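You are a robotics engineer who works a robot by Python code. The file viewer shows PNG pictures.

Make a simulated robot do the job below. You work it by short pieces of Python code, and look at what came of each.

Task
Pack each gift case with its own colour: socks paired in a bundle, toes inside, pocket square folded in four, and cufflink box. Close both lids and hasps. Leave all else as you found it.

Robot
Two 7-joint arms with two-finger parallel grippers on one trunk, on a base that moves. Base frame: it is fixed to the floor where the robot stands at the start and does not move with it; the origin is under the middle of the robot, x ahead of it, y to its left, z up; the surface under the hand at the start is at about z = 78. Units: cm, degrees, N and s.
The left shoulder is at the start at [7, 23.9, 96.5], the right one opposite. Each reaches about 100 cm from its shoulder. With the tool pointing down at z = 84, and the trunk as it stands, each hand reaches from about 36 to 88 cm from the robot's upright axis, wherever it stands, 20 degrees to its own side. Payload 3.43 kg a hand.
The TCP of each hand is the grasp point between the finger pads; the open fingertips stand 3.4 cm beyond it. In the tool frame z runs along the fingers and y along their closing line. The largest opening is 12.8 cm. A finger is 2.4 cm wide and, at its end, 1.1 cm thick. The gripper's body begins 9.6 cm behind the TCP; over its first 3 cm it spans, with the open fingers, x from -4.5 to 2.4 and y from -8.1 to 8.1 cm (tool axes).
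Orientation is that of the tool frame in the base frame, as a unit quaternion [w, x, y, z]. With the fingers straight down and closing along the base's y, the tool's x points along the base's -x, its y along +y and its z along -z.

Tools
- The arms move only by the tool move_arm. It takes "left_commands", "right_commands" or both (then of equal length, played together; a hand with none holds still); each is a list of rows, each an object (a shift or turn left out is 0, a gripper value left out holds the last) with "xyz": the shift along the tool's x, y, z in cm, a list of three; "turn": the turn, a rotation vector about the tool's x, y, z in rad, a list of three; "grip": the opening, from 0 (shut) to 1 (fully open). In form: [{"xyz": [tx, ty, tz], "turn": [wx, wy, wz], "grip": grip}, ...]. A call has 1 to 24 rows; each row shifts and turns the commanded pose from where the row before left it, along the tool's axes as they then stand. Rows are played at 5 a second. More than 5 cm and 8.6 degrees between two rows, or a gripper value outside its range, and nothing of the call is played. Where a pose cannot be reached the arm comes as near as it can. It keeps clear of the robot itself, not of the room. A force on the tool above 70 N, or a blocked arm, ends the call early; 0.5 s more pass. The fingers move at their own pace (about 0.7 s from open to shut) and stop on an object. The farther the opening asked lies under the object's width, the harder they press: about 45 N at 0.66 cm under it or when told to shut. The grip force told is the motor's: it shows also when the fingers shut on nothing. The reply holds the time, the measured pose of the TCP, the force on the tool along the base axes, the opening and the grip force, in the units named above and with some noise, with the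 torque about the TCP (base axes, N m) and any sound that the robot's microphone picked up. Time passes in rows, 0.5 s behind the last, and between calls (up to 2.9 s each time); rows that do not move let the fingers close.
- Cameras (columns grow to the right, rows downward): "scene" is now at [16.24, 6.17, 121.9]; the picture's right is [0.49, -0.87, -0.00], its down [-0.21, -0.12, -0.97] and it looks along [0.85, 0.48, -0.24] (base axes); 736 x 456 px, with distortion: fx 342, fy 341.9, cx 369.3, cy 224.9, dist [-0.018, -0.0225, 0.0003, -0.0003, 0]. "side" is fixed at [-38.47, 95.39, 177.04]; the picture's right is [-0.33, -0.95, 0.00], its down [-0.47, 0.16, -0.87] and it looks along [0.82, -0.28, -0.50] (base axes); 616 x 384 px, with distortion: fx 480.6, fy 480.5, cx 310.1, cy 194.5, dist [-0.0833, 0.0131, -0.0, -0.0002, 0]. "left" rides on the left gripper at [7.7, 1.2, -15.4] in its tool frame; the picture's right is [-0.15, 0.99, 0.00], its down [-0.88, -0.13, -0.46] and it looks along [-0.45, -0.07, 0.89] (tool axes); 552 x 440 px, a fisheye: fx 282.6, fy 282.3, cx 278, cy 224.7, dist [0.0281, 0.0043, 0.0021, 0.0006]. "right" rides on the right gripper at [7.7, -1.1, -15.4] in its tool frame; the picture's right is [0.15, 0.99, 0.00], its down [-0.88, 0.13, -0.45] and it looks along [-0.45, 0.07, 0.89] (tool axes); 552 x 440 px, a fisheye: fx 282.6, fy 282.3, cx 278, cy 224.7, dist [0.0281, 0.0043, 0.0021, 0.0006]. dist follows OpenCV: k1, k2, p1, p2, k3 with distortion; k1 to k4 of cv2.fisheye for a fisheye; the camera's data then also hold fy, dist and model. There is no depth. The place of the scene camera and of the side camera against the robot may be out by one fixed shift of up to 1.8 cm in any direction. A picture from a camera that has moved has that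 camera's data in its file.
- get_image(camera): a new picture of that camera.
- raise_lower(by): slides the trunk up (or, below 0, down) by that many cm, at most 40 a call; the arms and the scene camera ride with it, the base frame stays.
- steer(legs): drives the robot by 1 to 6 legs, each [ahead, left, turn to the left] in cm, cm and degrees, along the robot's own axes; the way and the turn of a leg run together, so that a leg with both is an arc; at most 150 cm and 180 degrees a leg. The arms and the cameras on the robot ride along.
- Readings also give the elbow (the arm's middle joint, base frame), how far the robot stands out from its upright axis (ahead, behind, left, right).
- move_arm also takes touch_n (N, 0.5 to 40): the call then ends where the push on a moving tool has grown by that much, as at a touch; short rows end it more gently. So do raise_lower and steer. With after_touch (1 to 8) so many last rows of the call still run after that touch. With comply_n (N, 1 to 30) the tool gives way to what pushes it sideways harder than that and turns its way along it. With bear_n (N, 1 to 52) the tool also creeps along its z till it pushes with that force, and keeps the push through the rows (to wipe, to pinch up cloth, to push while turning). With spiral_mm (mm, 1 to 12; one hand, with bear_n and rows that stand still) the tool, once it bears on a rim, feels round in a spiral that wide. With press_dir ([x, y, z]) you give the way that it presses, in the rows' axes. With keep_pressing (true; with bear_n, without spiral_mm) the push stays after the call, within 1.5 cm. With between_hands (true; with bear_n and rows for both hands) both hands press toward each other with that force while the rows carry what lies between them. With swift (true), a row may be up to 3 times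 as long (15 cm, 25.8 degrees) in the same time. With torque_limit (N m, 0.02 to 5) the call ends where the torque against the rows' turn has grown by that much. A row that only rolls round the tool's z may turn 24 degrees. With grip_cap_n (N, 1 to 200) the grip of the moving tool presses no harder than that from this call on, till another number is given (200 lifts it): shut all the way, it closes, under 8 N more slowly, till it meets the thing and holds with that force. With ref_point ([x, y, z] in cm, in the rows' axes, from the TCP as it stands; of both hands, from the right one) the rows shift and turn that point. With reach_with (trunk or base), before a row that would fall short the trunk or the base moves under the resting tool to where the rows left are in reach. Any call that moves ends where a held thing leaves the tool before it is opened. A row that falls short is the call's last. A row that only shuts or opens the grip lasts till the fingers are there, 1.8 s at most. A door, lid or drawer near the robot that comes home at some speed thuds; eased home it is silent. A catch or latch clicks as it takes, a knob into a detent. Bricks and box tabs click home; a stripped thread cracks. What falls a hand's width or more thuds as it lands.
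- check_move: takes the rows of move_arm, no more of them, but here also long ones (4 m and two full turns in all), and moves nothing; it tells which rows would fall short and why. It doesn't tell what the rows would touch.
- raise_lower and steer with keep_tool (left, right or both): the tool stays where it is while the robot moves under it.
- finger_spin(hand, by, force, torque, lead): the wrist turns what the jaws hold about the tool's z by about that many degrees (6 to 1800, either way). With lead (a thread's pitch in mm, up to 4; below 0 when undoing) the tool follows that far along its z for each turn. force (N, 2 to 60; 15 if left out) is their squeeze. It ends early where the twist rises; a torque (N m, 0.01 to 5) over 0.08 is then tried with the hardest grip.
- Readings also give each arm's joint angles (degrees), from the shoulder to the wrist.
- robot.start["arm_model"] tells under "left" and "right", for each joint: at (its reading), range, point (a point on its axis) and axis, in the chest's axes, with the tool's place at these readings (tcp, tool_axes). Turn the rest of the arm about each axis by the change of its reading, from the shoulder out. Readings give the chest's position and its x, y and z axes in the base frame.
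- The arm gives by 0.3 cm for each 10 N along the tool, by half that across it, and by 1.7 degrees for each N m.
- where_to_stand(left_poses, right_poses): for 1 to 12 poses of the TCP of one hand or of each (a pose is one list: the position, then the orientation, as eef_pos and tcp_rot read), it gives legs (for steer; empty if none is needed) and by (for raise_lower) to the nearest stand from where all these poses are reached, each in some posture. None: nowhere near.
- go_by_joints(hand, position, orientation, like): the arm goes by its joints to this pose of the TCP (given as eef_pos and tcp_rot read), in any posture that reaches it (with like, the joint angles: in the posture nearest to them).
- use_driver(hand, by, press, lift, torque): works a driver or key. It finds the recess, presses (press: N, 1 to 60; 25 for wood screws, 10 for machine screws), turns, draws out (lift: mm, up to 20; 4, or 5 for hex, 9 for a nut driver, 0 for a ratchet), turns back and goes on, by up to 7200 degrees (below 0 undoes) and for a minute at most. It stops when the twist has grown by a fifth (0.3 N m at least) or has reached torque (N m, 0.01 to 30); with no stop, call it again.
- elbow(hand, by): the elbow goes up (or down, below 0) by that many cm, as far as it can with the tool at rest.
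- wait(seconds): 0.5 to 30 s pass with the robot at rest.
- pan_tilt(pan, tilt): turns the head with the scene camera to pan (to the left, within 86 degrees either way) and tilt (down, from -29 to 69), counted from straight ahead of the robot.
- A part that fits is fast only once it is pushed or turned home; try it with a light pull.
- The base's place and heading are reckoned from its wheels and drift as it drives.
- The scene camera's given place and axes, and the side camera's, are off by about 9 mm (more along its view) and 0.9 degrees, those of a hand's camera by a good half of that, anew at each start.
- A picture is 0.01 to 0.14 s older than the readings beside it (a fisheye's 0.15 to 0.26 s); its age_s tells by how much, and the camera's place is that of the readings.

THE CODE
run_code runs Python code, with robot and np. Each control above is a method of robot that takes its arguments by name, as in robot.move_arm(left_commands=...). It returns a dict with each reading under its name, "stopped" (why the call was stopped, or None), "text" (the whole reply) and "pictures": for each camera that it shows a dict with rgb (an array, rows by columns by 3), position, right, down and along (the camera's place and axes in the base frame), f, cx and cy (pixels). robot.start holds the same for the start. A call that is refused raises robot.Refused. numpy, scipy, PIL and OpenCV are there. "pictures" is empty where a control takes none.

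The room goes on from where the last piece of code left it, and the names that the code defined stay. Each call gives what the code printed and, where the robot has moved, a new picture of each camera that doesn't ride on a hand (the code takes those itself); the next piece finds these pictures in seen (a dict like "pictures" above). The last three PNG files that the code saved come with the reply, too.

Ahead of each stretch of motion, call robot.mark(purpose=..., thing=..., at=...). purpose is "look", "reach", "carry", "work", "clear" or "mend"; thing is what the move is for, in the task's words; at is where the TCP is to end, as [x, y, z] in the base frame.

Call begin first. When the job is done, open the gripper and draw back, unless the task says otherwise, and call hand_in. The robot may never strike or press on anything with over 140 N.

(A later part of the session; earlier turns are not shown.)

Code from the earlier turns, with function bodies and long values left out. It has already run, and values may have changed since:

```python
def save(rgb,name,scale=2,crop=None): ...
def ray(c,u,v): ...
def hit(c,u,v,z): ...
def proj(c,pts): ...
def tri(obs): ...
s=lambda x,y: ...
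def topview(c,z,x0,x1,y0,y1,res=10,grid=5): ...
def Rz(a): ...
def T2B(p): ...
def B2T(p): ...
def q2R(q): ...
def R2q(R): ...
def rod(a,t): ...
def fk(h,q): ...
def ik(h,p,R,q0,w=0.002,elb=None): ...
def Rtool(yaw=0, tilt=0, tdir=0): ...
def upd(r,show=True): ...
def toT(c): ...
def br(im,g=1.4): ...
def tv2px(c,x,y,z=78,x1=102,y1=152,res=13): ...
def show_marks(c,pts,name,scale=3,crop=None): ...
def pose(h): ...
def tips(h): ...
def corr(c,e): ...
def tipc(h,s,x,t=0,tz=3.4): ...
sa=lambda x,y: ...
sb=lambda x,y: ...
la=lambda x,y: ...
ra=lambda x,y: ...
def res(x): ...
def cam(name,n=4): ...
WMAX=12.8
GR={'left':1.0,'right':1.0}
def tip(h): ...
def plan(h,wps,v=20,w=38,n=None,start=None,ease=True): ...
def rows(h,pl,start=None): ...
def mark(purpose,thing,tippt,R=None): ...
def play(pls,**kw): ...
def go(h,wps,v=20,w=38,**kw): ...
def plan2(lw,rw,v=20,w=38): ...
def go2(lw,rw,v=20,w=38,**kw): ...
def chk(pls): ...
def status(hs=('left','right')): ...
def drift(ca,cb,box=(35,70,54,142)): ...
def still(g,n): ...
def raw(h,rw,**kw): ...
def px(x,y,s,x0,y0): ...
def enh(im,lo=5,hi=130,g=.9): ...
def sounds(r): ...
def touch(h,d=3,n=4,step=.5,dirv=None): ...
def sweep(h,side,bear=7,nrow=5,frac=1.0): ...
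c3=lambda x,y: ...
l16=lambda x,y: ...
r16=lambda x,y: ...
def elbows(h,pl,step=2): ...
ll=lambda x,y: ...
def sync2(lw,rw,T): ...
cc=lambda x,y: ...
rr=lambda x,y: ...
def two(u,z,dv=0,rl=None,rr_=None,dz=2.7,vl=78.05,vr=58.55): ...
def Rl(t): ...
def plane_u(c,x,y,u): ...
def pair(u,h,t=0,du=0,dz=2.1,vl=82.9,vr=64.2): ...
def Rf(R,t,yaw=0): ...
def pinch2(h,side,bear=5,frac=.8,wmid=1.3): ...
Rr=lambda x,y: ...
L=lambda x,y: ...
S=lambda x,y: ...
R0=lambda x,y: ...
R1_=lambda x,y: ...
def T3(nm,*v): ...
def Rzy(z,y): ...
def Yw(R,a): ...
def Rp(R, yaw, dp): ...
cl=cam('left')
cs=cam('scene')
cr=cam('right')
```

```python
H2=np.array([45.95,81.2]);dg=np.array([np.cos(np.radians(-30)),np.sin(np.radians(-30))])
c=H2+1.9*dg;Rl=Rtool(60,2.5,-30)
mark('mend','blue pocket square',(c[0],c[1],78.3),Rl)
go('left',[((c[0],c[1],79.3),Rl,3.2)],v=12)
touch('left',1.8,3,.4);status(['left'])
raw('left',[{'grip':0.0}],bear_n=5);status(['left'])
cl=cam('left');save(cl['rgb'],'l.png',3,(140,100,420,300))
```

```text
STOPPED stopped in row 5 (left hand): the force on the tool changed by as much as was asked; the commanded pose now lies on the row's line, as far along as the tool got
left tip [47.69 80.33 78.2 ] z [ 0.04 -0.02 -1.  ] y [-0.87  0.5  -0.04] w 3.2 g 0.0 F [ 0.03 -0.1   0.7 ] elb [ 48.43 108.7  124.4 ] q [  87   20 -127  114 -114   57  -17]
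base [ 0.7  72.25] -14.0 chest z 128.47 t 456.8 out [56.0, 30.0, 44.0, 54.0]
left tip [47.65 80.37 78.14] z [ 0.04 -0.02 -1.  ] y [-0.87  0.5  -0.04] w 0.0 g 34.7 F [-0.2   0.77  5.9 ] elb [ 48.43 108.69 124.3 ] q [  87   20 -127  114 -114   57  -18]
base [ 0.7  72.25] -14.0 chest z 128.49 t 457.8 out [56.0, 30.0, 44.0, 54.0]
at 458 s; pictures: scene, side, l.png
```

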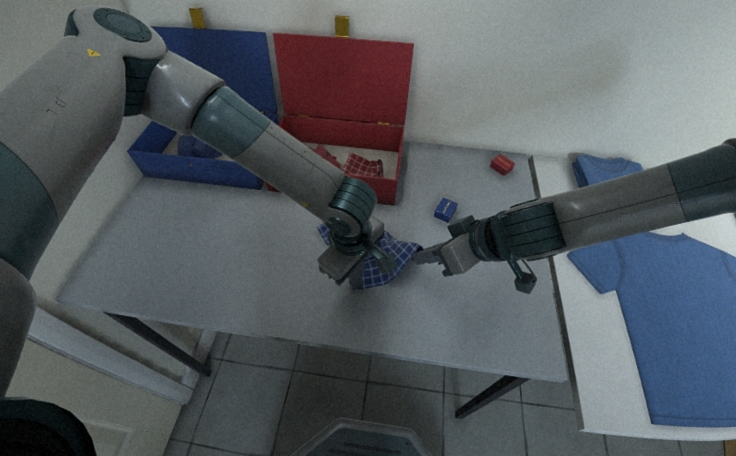

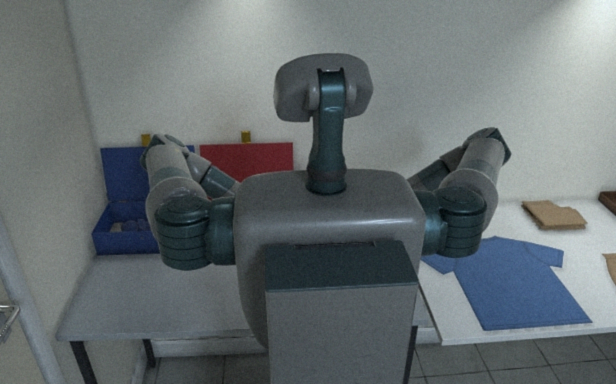

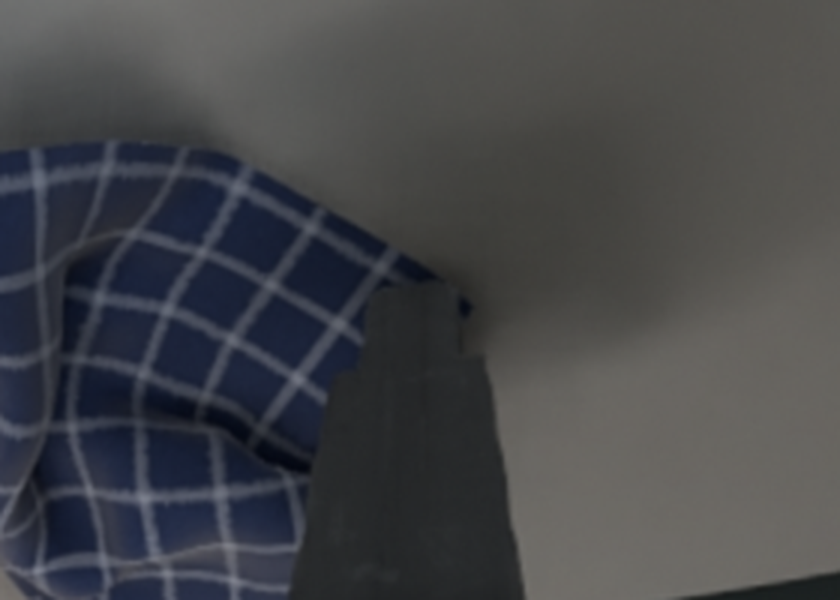

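```python
p,_=tip('left')
go('left',[(p+np.array([0,0,2.0]),None,None)],v=8);status(['left'])
cl=cam('left');save(cl['rgb'],'l.png',3,(140,100,420,300))
cr=cam('right');save(cr['rgb'],'r.png',4,(260,120,460,280))
```

```text
left tip [47.64 80.33 79.91] z [ 0.04 -0.02 -1.  ] y [-0.87  0.5  -0.04] w 0.0 g 35.0 F [-0.05 -0.22  0.  ] elb [ 48.35 108.98 125.5 ] q [  88   21 -126  116 -112   58  -18]
base [ 0.7  72.25] -14.0 chest z 128.48 t 459.0 out [56.0, 30.0, 44.0, 54.0]
at 459 s; pictures: scene, side, l.png, r.png
```

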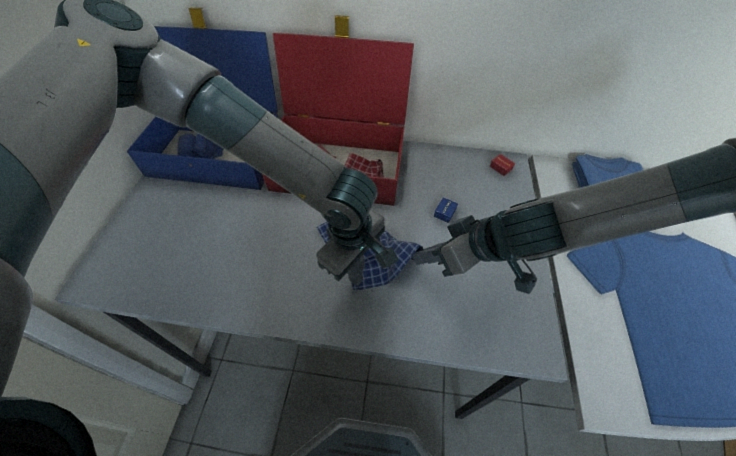

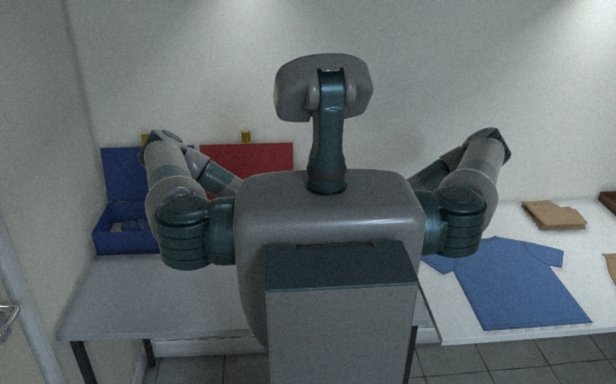

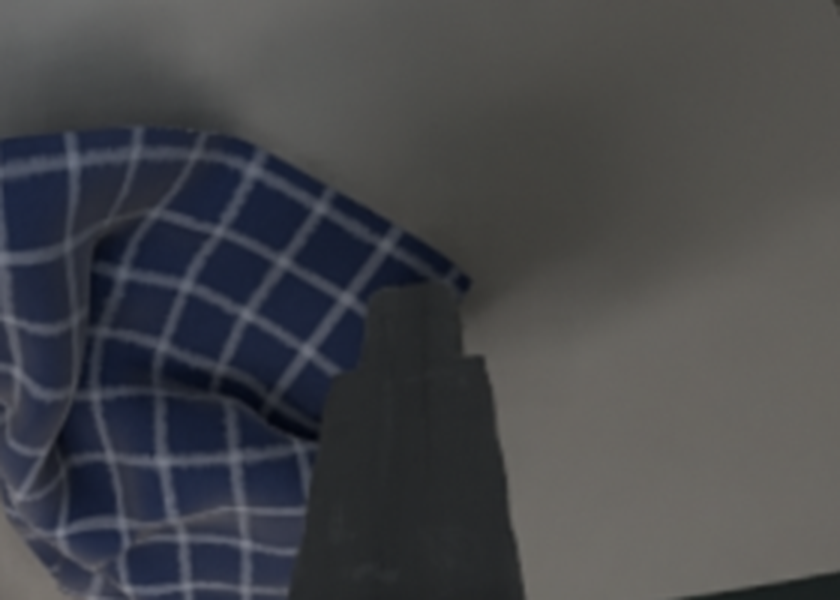

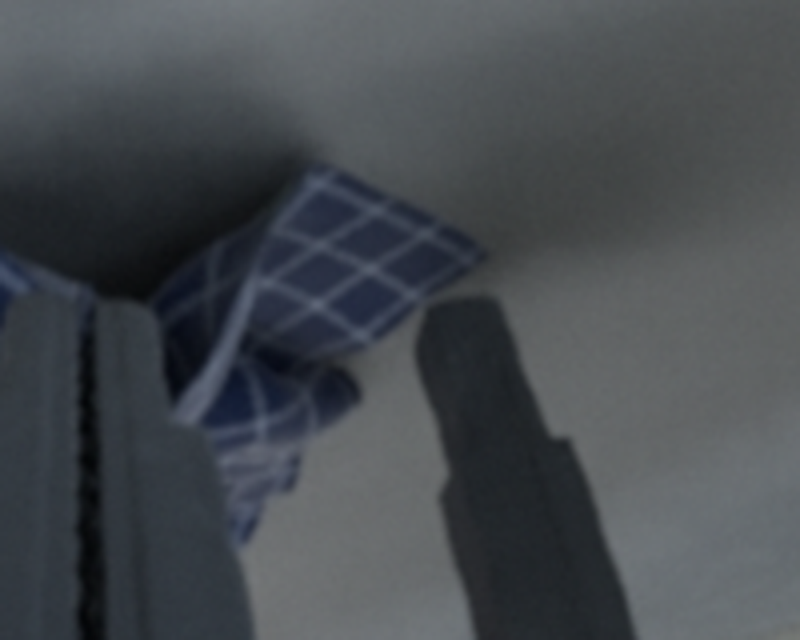

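```python
a=px(470,287,3,140,100);b=px(488,256,4,260,120)
print(hit(cl,*a,78.3),hit(cr,*b,78.3))
print(tri([(cl,*a),(cr,*b)]))
p,R=tip('left')
for s in (-1,1):
    for sx in (-1,1):
        print(s,sx,proj(cl,p+R[:,1]*s*1.1+R[:,0]*sx*1.2))
print(px(370,290,3,140,100),px(458,283,3,140,100))
im=topview(cl,78.3,42,56,72,88,40,1)
print(type(im))
```

```text
[46.32 80.79 78.3 ] [46.24 80.21 78.3 ]
(array([46.38, 80.93, 77.84]), [0.0473358246405317, 0.047335824640548654])
-1 -1 [[266.81 224.71]]
-1 1 [[261.56 195.87]]
1 -1 [[295.26 221.14]]
1 1 [[291.37 191.91]]
(263.0, 196.33333333333331) (292.33333333333337, 194.0)
<class 'numpy.ndarray'>
at 459 s; pictures: none, as the robot has not moved
```

```python
H2=np.array([46.3,80.8]);a_=np.radians(-29);dg=np.array([np.cos(a_),np.sin(a_)])
c=H2+2.85*dg;Rl=Rtool(61,0.7,-29)
mark('mend','blue pocket square',(c[0],c[1],78.3),Rl)
go('left',[((c[0],c[1],79.9),Rl,3.7)],v=3)
cl=cam('left');save(cl['rgb'],'l0.png',3,(140,100,420,300))
touch('left',2.4,3,.4);status(['left'])
cl=cam('left');save(cl['rgb'],'l.png',3,(140,100,420,300))
```

```text
STOPPED stopped in row 6 (left hand): the force on the tool changed by as much as was asked; the commanded pose now lies on the row's line, as far along as the tool got
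left tip [48.79 79.41 78.16] z [ 0.01 -0.01 -1.  ] y [-0.87  0.49 -0.01] w 3.71 g 0.1 F [-0.1  -0.03  0.9 ] elb [ 48.68 107.72 124.2 ] q [  87   19 -125  111 -109   58  -21]
base [ 0.7  72.25] -14.0 chest z 128.47 t 462.1 out [56.0, 30.0, 43.0, 54.0]
at 462 s; pictures: scene, side, l0.png, l.png
```

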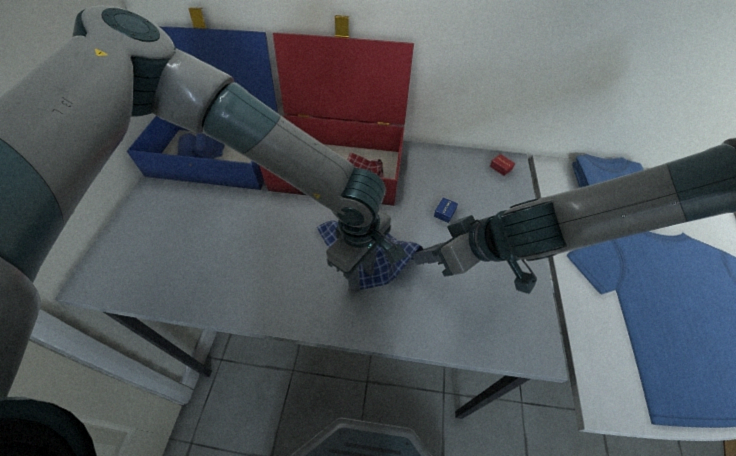

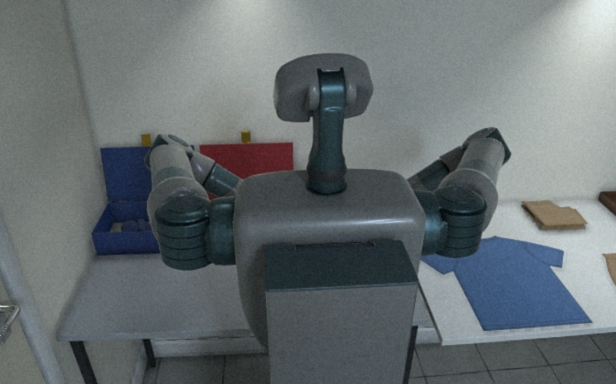

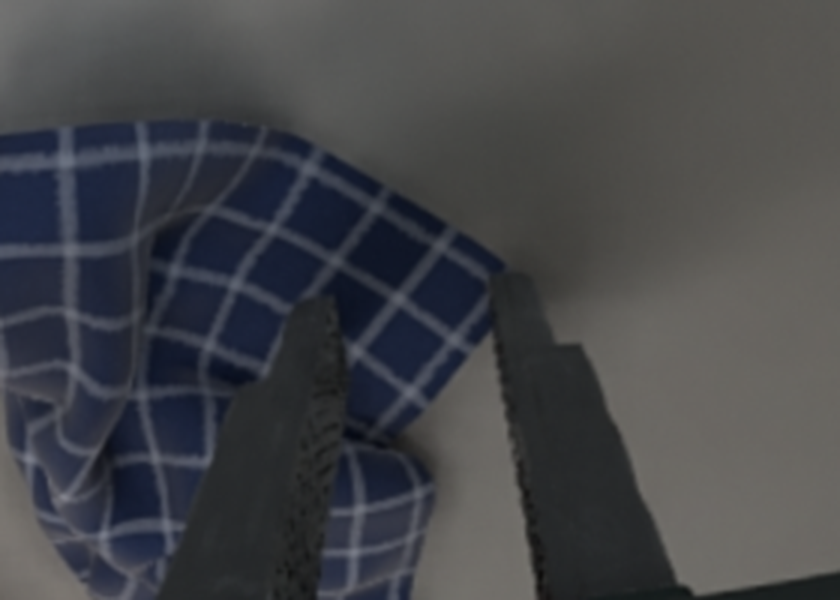

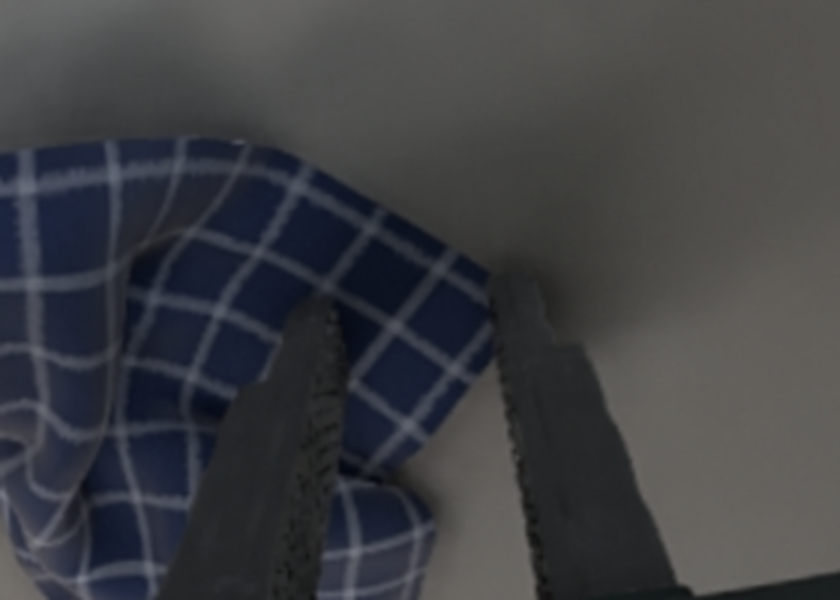

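```python
r=raw('left',[{'grip':0.0}],bear_n=6.5);status(['left']);print(r['text'][:600])
cl=cam('left');save(cl['rgb'],'l.png',3,(140,100,420,300))
cr=cam('right');save(cr['rgb'],'r.png',4,(260,120,460,280))
```

```text
left tip [48.76 79.43 78.12] z [ 0.01 -0.01 -1.  ] y [-0.87  0.49 -0.01] w 0.0 g 34.9 F [-0.71  0.75  7.7 ] elb [ 48.68 107.72 124.1 ] q [  86   19 -125  110 -109   58  -21]
base [ 0.7  72.25] -14.0 chest z 128.49 t 463.3 out [56.0, 30.0, 43.0, 54.0]
t: 463.3
left_eef_pos: [67.06, 64.72, 81.52]
left_tcp_rot: [0.002, -0.394, 0.919, -0.006]
left_wrist_force: [-0.5, 0.9, 7.7]
left_torque: [0.12, -0.04, 0.01]
left_width: 0.0
left_grasp_force: 34.9
left_joint angles: [86.5, 18.8, -125.1, 110.4, -108.9, 57.5, -21.2]
left_elbow: [74.1, 92.1, 124.1]
right_eef_pos: [66.15, 51.57, 87.61]
right_tcp_rot: [0.249, -0.25, 0.923, 0.156]
right_wrist_force: [1.0, 1.6, -4.7]
right_torque: [0.07, -0.42, -0.12]
right_width: 0.17
right_grasp_force: 45.3
right_joint angles: [88.5, 34.6, -127.5, 123.4, -148.7, 35.3, -104.5]
right_elbow: [49.9, 14.3, 125.5]
left j
at 463 s; pictures: scene, side, l.png, r.png
```

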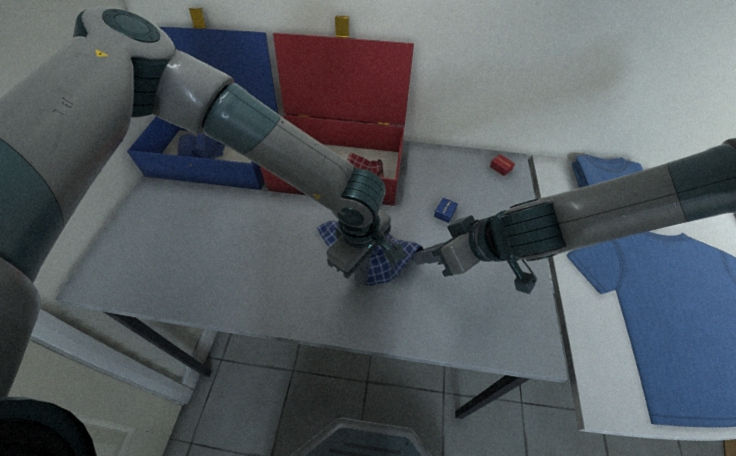

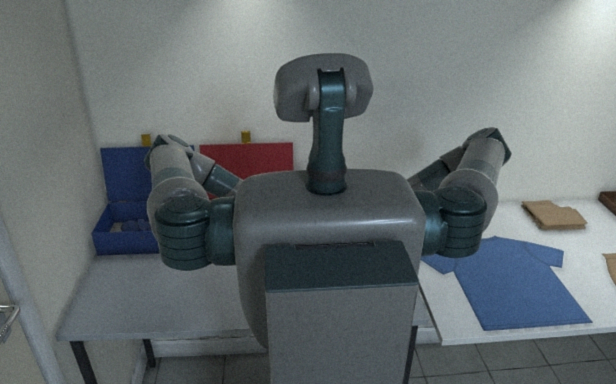

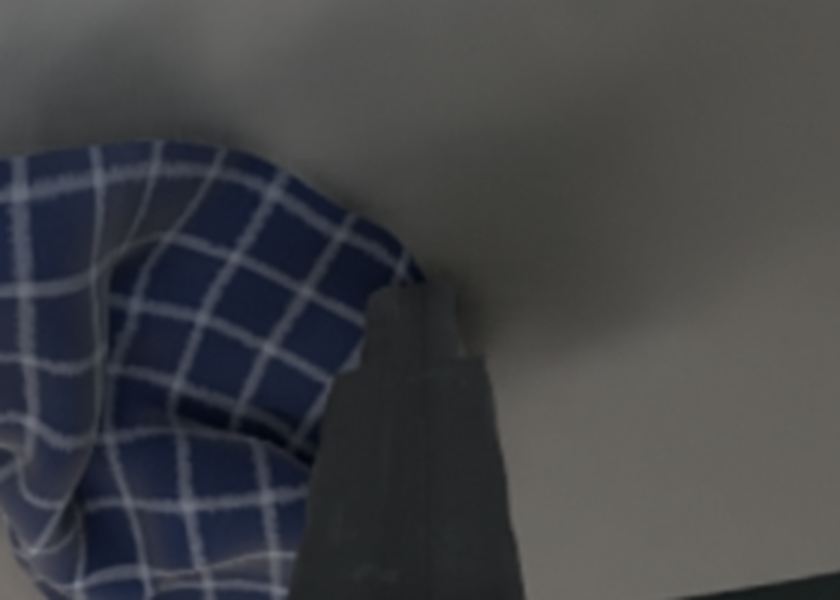

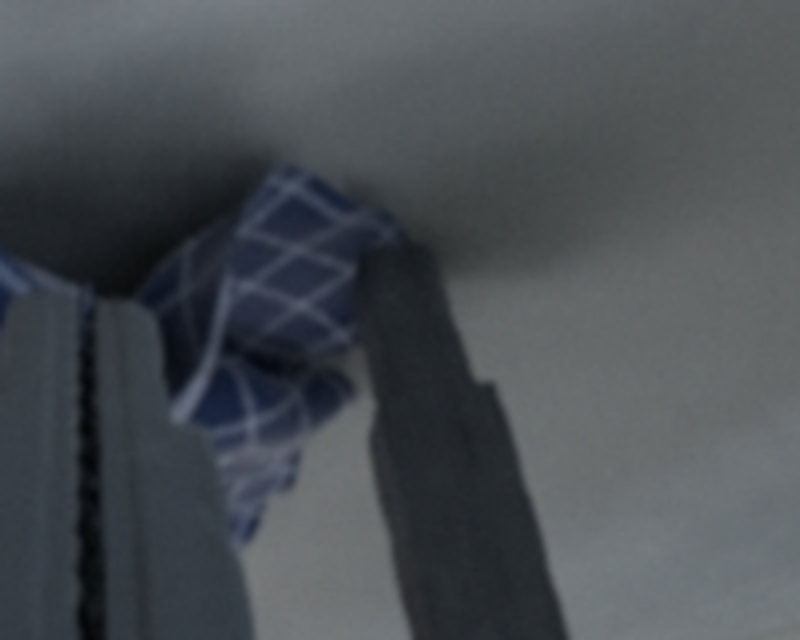

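```python
p,_=tip('left')
r=go('left',[(p+np.array([0,0,2.0]),None,None)],v=8);status(['left']);print(r['left_torque'],r['left_wrist_force'])
cl=cam('left');save(cl['rgb'],'l.png',3,(140,100,420,300))
cr=cam('right');save(cr['rgb'],'r.png',4,(260,120,460,280))
```

```text
left tip [48.79 79.46 79.88] z [ 0.01 -0.01 -1.  ] y [-0.87  0.49 -0.01] w 0.0 g 34.5 F [ 0.05 -0.19  0.  ] elb [ 48.68 108.13 125.3 ] q [  88   20 -124  112 -108   58  -21]
base [ 0.7  72.25] -14.0 chest z 128.48 t 464.5 out [56.0, 30.0, 43.0, 54.0]
[0.05, -0.04, -0.02] [0.0, -0.2, 0.0]
at 464 s; pictures: scene, side, l.png, r.png
```

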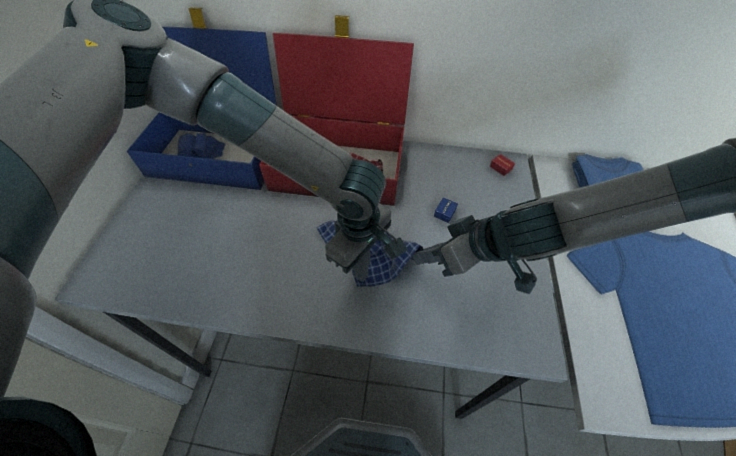

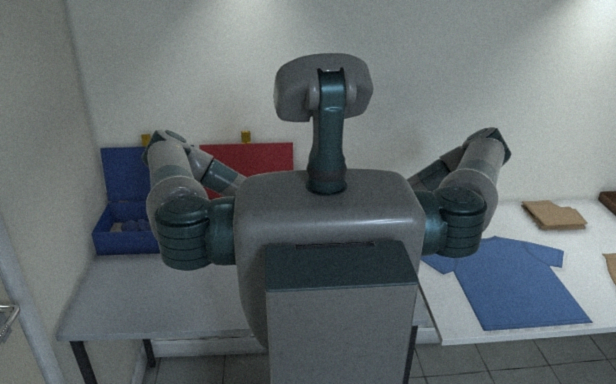

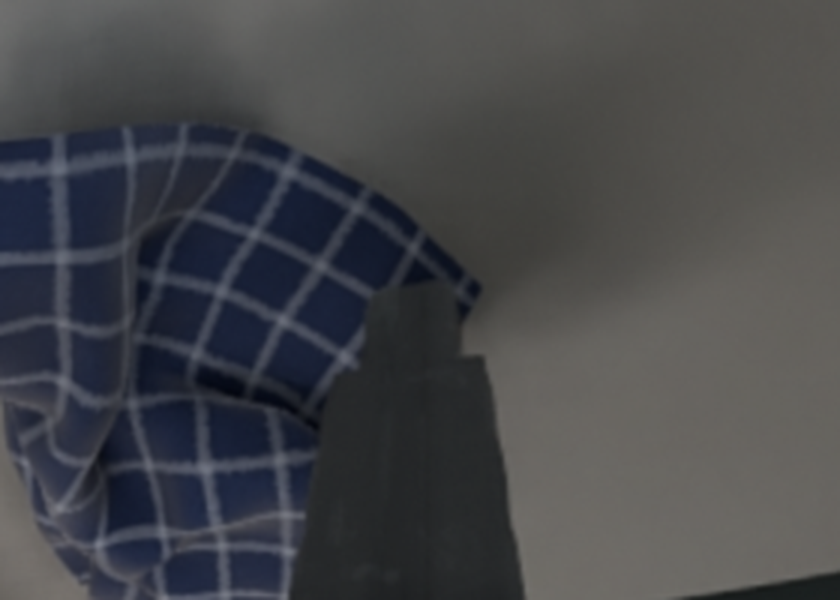

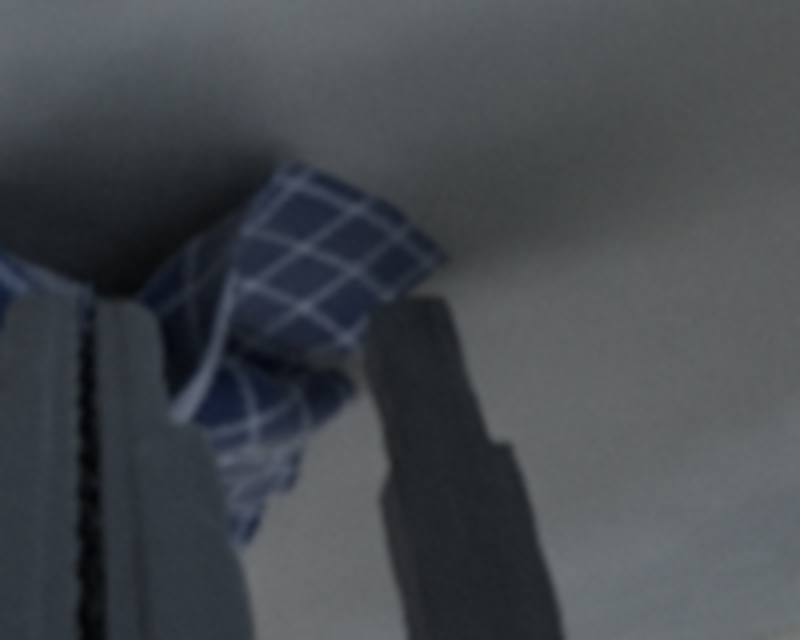

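```python
cl=cam('left',8);cr=cam('right',8)
save(enh(cl['rgb'],1,99) if False else cl['rgb'],'l.png',6,(170,125,320,250))
save(cr['rgb'],'r.png',8,(290,145,400,235))
```

```text
at 464 s; pictures: l.png, r.png
```

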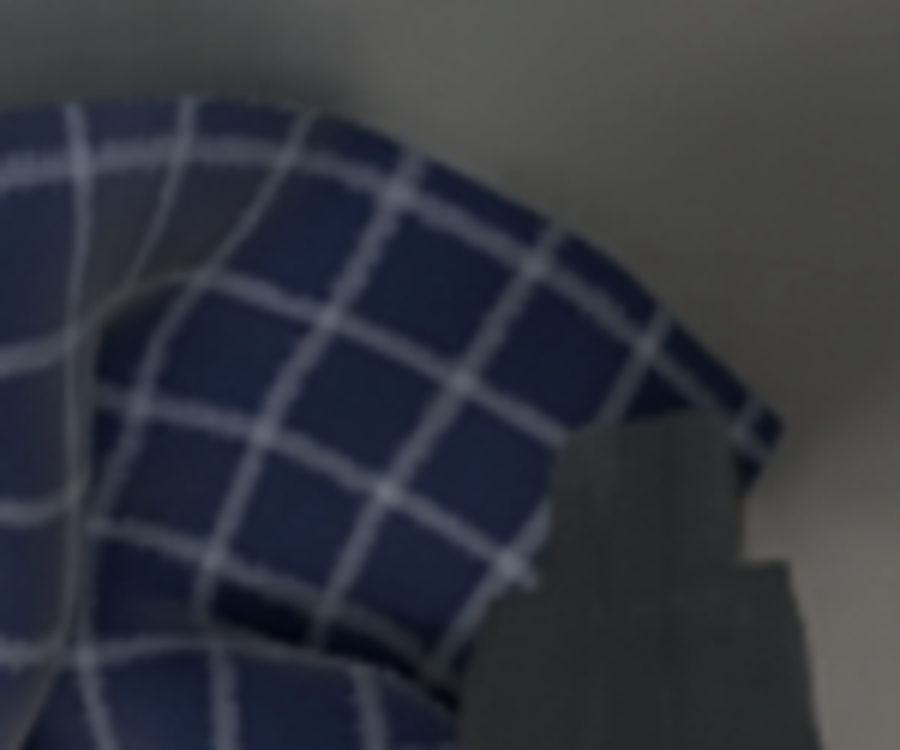

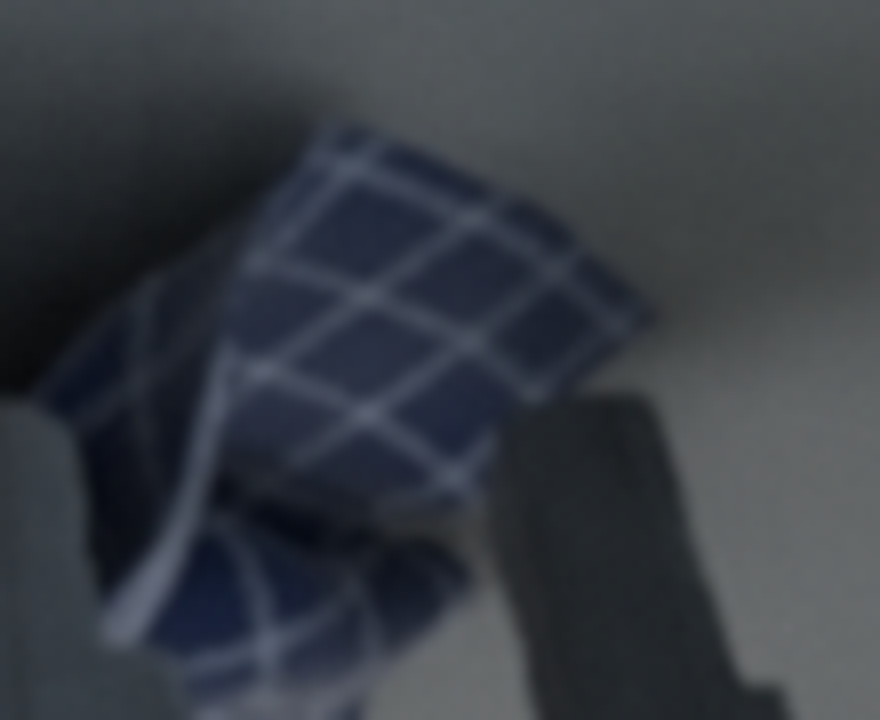

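```python
L=lambda x,y:px(x,y,6,170,125);Rr=lambda x,y:px(x,y,8,290,145)
for n,a,b in [('corner',(787,430),(660,318)),('00',(738,430),(622,322)),('10',(648,348),(558,270)),('20',(537,262),(477,217)),('30',(399,190),(354,165)),('21',(462,381),(370,296)),('31',(329,316),(257,260)),('22',(386,491),(260,370)),('12',(512,569),(367,414))]:
    p,e=tri([(cl,*L(*a)),(cr,*Rr(*b))]);print(n,p,np.round(e,2))
```

```text
corner [47.28 80.34 77.81] [0.02 0.02]
00 [47.76 79.91 77.93] [0. 0.]
10 [48.05 78.27 77.88] [0.02 0.02]
20 [48.47 76.44 77.95] [0.02 0.02]
30 [49.3  74.6  77.89] [0.03 0.03]
21 [50.32 77.13 77.88] [0.02 0.02]
31 [51.08 75.31 78.03] [0.01 0.01]
22 [52.26 77.74 77.79] [0.04 0.04]
12 [51.59 79.74 77.79] [0.02 0.02]
at 464 s; pictures: none, as the robot has not moved
```

```python
H2=np.array([47.25,80.25]);a_=np.radians(-33);dg=np.array([np.cos(a_),np.sin(a_)])
c=H2+3.0*dg;Rl=Rtool(57,-0.3,-33)
mark('mend','blue pocket square',(c[0],c[1],78.3),Rl)
r0=go('left',[((c[0],c[1],79.5),Rl,3.9)],v=3)
F0=np.array(r0['left_wrist_force']);T0=np.array(r0['left_torque'])
def cop(r,F0,T0,h='left'):
    dF=np.array(r[h+'_wrist_force'])-F0;dT=np.array(r[h+'_torque'])-T0
    ry=(dT[0]-0.034*dF[1])/dF[2];rx=(-dT[1]-0.034*dF[0])/dF[2]
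    d=B2T(np.array([rx,ry,0])*100)-B2T(np.zeros(3));R=pose(h)[1]
    return dF,R.T@d
r=raw('left',[{} for i in range(4)] if False else still(GR['left'],4),bear_n=11);status(['left'])
print(F0,T0,r['left_torque'],cop(r,F0,T0))
cl=cam('left');save(cl['rgb'],'l.png',3,(140,100,420,300))
```

```text
left tip [49.79 78.6  78.12] z [-0.  0. -1.] y [-0.84  0.55  0.  ] w 3.91 g 0.0 F [0.1  0.03 1.3 ] elb [ 48.93 106.75 124.2 ] q [  86   18 -124  108 -106   58  -28]
base [ 0.7  72.25] -14.0 chest z 128.48 t 466.9 out [57.0, 30.0, 42.0, 54.0]
[-0.3  0.   0.2] [ 0.   -0.06  0.  ] [0.03, 0.0, 0.01] (array([0.4, 0. , 1.1]), array([3.11, 6.52, 0.02]))
at 467 s; pictures: scene, side, l.png
```

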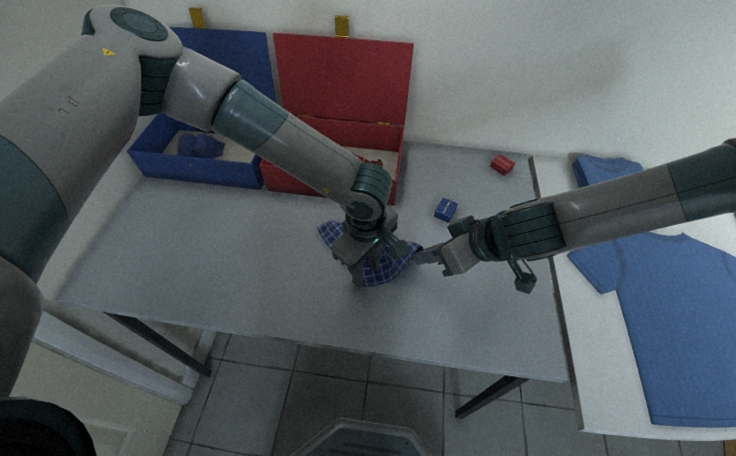

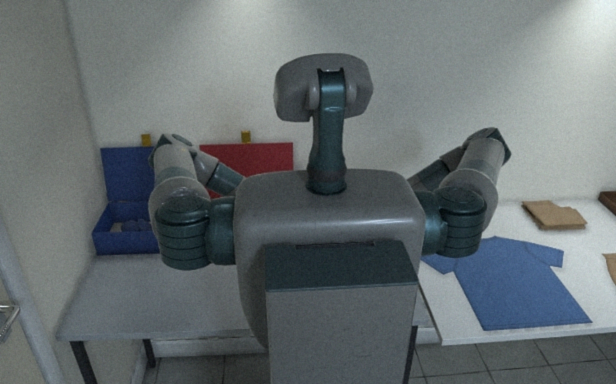

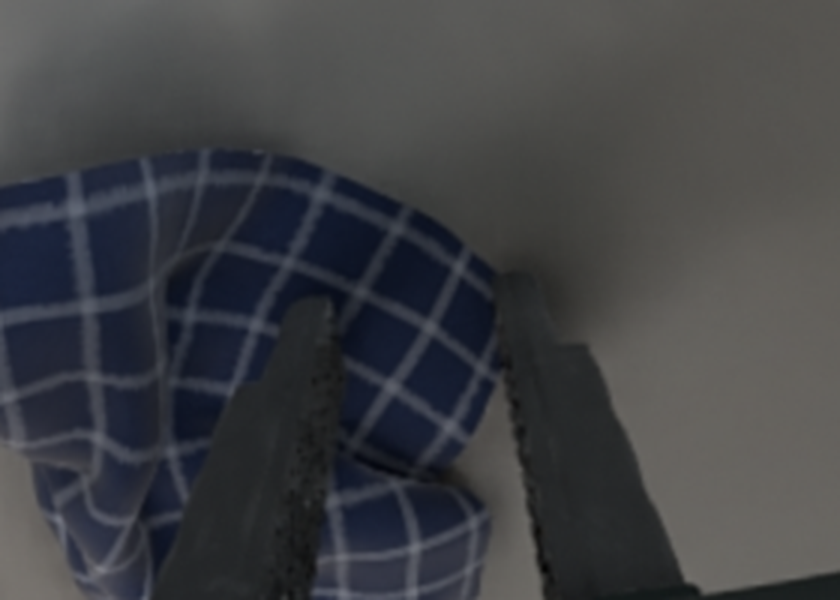

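```python
r=raw('left',still(GR['left'],5),bear_n=9,keep_pressing=True);status(['left'])
print(F0,T0,r['left_torque'],cop(r,F0,T0));print([l for l in r['text'].split('\n') if 'mean' in l or 'press' in l])
cl=cam('left');save(cl['rgb'],'l.png',3,(140,100,420,300))
```

```text
>> left_still pressing with 9
left tip [49.79 78.6  78.11] z [-0.  0. -1.] y [-0.84  0.55  0.  ] w 3.91 g 0.0 F [-0.27  0.24  8.8 ] elb [ 48.93 106.75 124.1 ] q [  86   18 -124  107 -106   58  -28]
base [ 0.7  72.25] -14.0 chest z 128.49 t 468.0 out [57.0, 30.0, 42.0, 54.0]
[-0.3  0.   0.2] [ 0.   -0.06  0.  ] [0.06, -0.01, -0.01] (array([0.1, 0.3, 8.6]), array([0.07, 0.85, 0.  ]))
['left_mean force: [0.05, 0.24, 7.43]', 'left_still pressing with: 9', 'right_mean force: [0.93, 1.91, -4.37]']
at 468 s; pictures: scene, side, l.png
```

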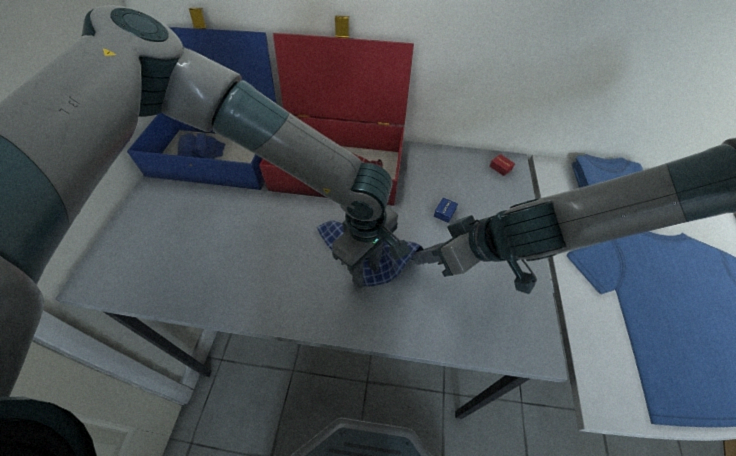

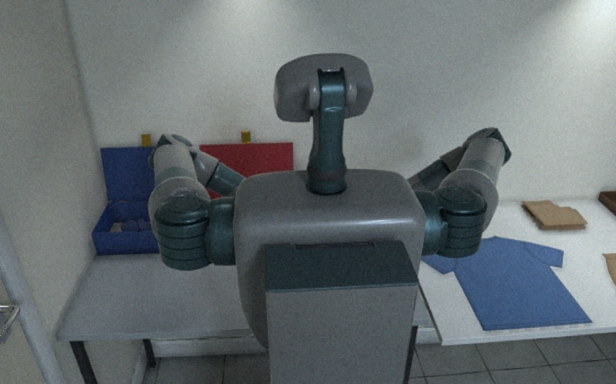

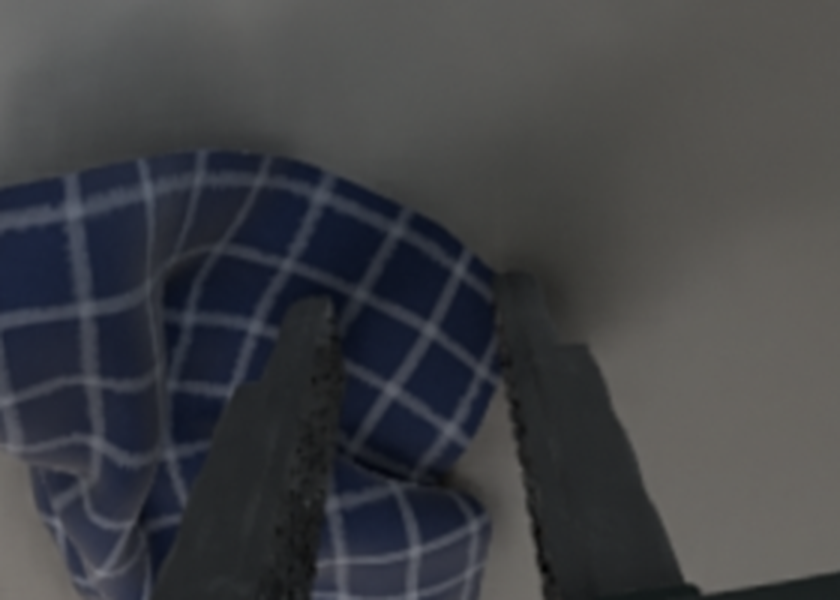

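```python
r=raw('left',[{'grip':0.0}],bear_n=9);status(['left'])
cl=cam('left');save(cl['rgb'],'l.png',3,(140,100,420,300))
cr=cam('right');save(cr['rgb'],'r.png',4,(260,120,460,280))
```

```text
left tip [49.81 78.58 78.11] z [-0.  0. -1.] y [-0.84  0.55  0.  ] w 0.2 g 13.1 F [-0.9   0.28  8.5 ] elb [ 48.93 106.75 124.1 ] q [  86   18 -124  107 -106   58  -28]
base [ 0.7  72.25] -14.0 chest z 128.48 t 473.3 out [57.0, 30.0, 42.0, 54.0]
at 473 s; pictures: scene, side, l.png, r.png
```

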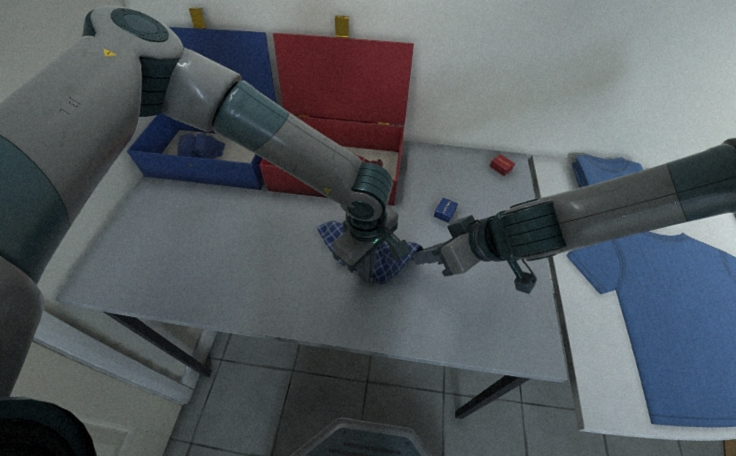

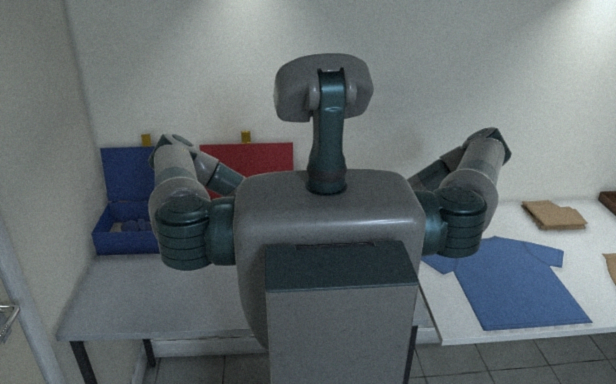

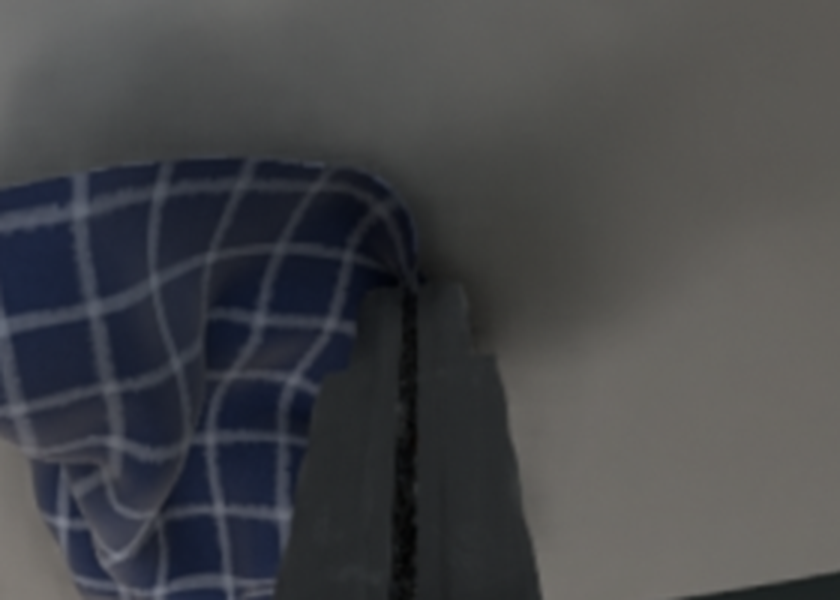

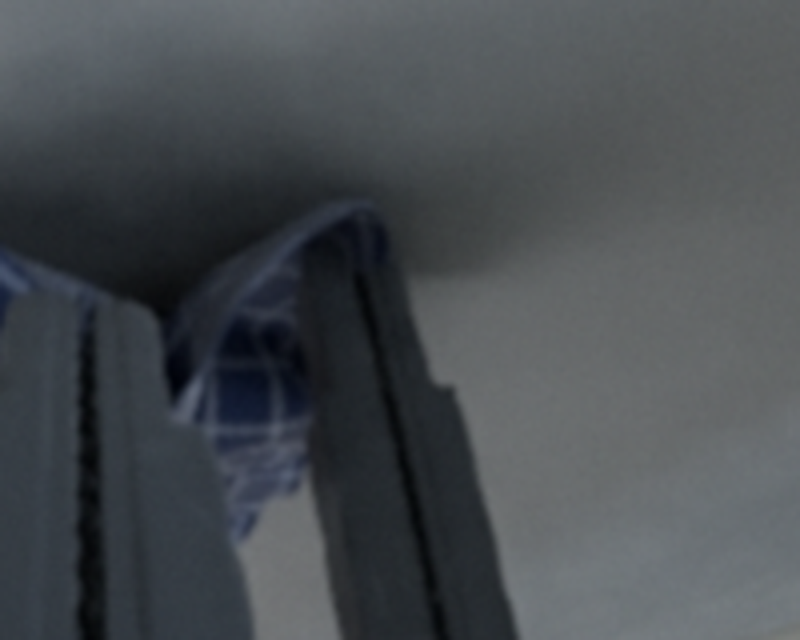

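```python
r=raw('left',[{'xyz':[0,0,-0.15],'grip':0.0},{'grip':0.0}],grip_cap_n=45);status(['left'])
```

```text
left tip [49.81 78.59 78.12] z [-0.  0. -1.] y [-0.84  0.55  0.  ] w 0.2 g 13.4 F [-0.26 -0.58  4.5 ] elb [ 48.93 106.75 124.  ] q [  86   18 -124  107 -106   58  -28]
base [ 0.7  72.25] -14.0 chest z 128.47 t 473.8 out [57.0, 30.0, 42.0, 54.0]
at 474 s; pictures: scene, side
```

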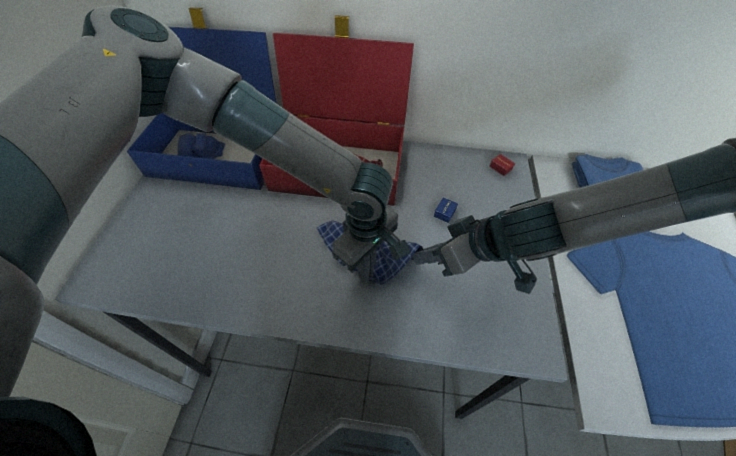

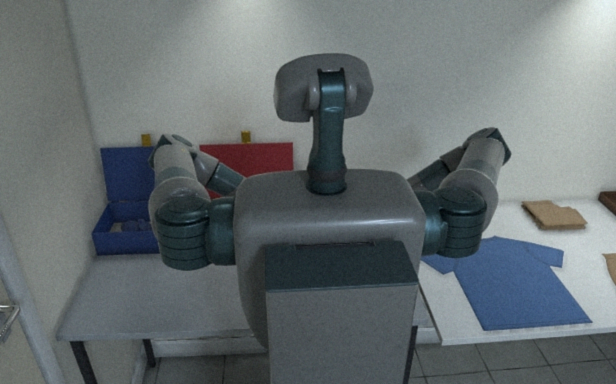

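```python
r=raw('left',[{'grip':round(1.3/WMAX,3)}],grip_cap_n=200);status(['left'])
r=raw('left',[{'grip':0.0}]);status(['left'])
cl=cam('left');save(cl['rgb'],'l.png',3,(140,100,420,300))
```

```text
left tip [49.78 78.58 78.17] z [-0.01  0.   -1.  ] y [-0.84  0.55  0.01] w 1.33 g 0.1 F [-0.27 -0.17  0.1 ] elb [ 48.93 106.75 124.1 ] q [  86   18 -124  108 -106   58  -28]
base [ 0.7  72.25] -14.0 chest z 128.48 t 474.8 out [57.0, 30.0, 42.0, 54.0]
left tip [49.78 78.59 78.16] z [-0.01  0.   -1.  ] y [-0.84  0.55  0.01] w 0.17 g 44.6 F [-0.04 -1.04  1.5 ] elb [ 48.93 106.75 124.1 ] q [  86   18 -124  107 -106   58  -28]
base [ 0.7  72.25] -14.0 chest z 128.48 t 475.4 out [57.0, 30.0, 42.0, 54.0]
at 476 s; pictures: scene, side, l.png
```

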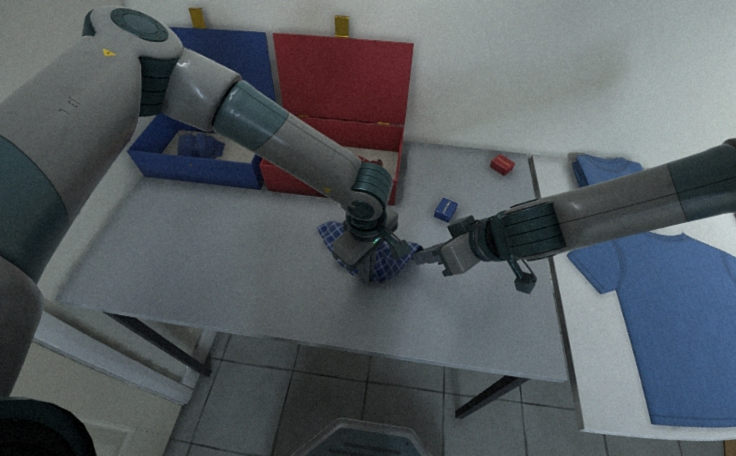

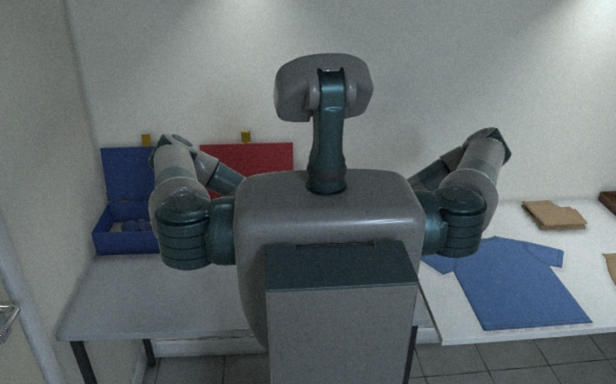

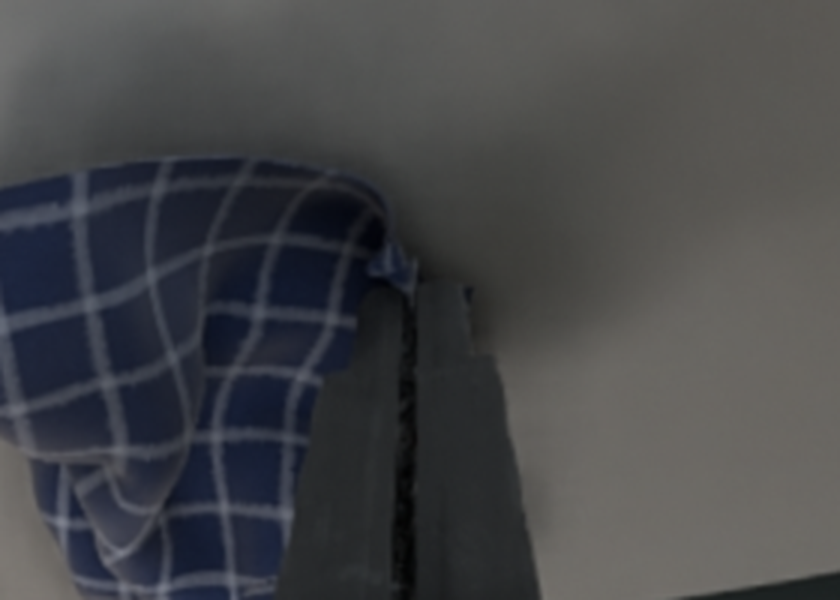

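```python
RLh=Rtool(90,22,-90)
for yaw,tl,td in [(66,0,0),(68,8,0),(70,10,30),(62,10,60)]:
    RRh=Rtool(yaw,tl,td)
    lw=[((49.5,79.5,86),Rtool(68,8,-90)),((47,81.7,101.5),RLh)]
    rw=[((51,66.5,90),Rtool(52,24,62)),((47,64.2,103.5),RRh)]
    pl=sync2(lw,rw,[0.8,1.3]);r=chk(pl);print(yaw,tl,td,r['text'][:200]);print(elbows('right',pl['right'],3)[-1].round(0),elbows('left',pl['left'],3)[-1].round(0))
```

```text
CHECK every row is in reach
66 0 0 every row is in reach
[  44.   37.  150.    0.  123.   19. -127.  124.  -74.   54. -157.] [  40.  124.  135.    0.  103.   44. -110.  129.  -86.   54.   -8.]
CHECK every row is in reach
68 8 0 every row is in reach
[  42.   39.  153.    0.  129.   15. -133.  131.  -85.   47. -146.] [  40.  124.  135.    0.  103.   44. -110.  129.  -86.   54.   -8.]
CHECK every row is in reach
70 10 30 every row is in reach
[  41.   38.  154.    0.  130.   18. -135.  133.  -89.   41. -146.] [  40.  124.  135.    0.  103.   44. -110.  129.  -86.   54.   -8.]
CHECK every row is in reach
62 10 60 every row is in reach
[  42.   34.  151.    0.  127.   23. -133.  131.  -84.   41. -146.] [  40.  124.  135.    0.  103.   44. -110.  129.  -86.   54.   -8.]
at 476 s; pictures: scene, side
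```

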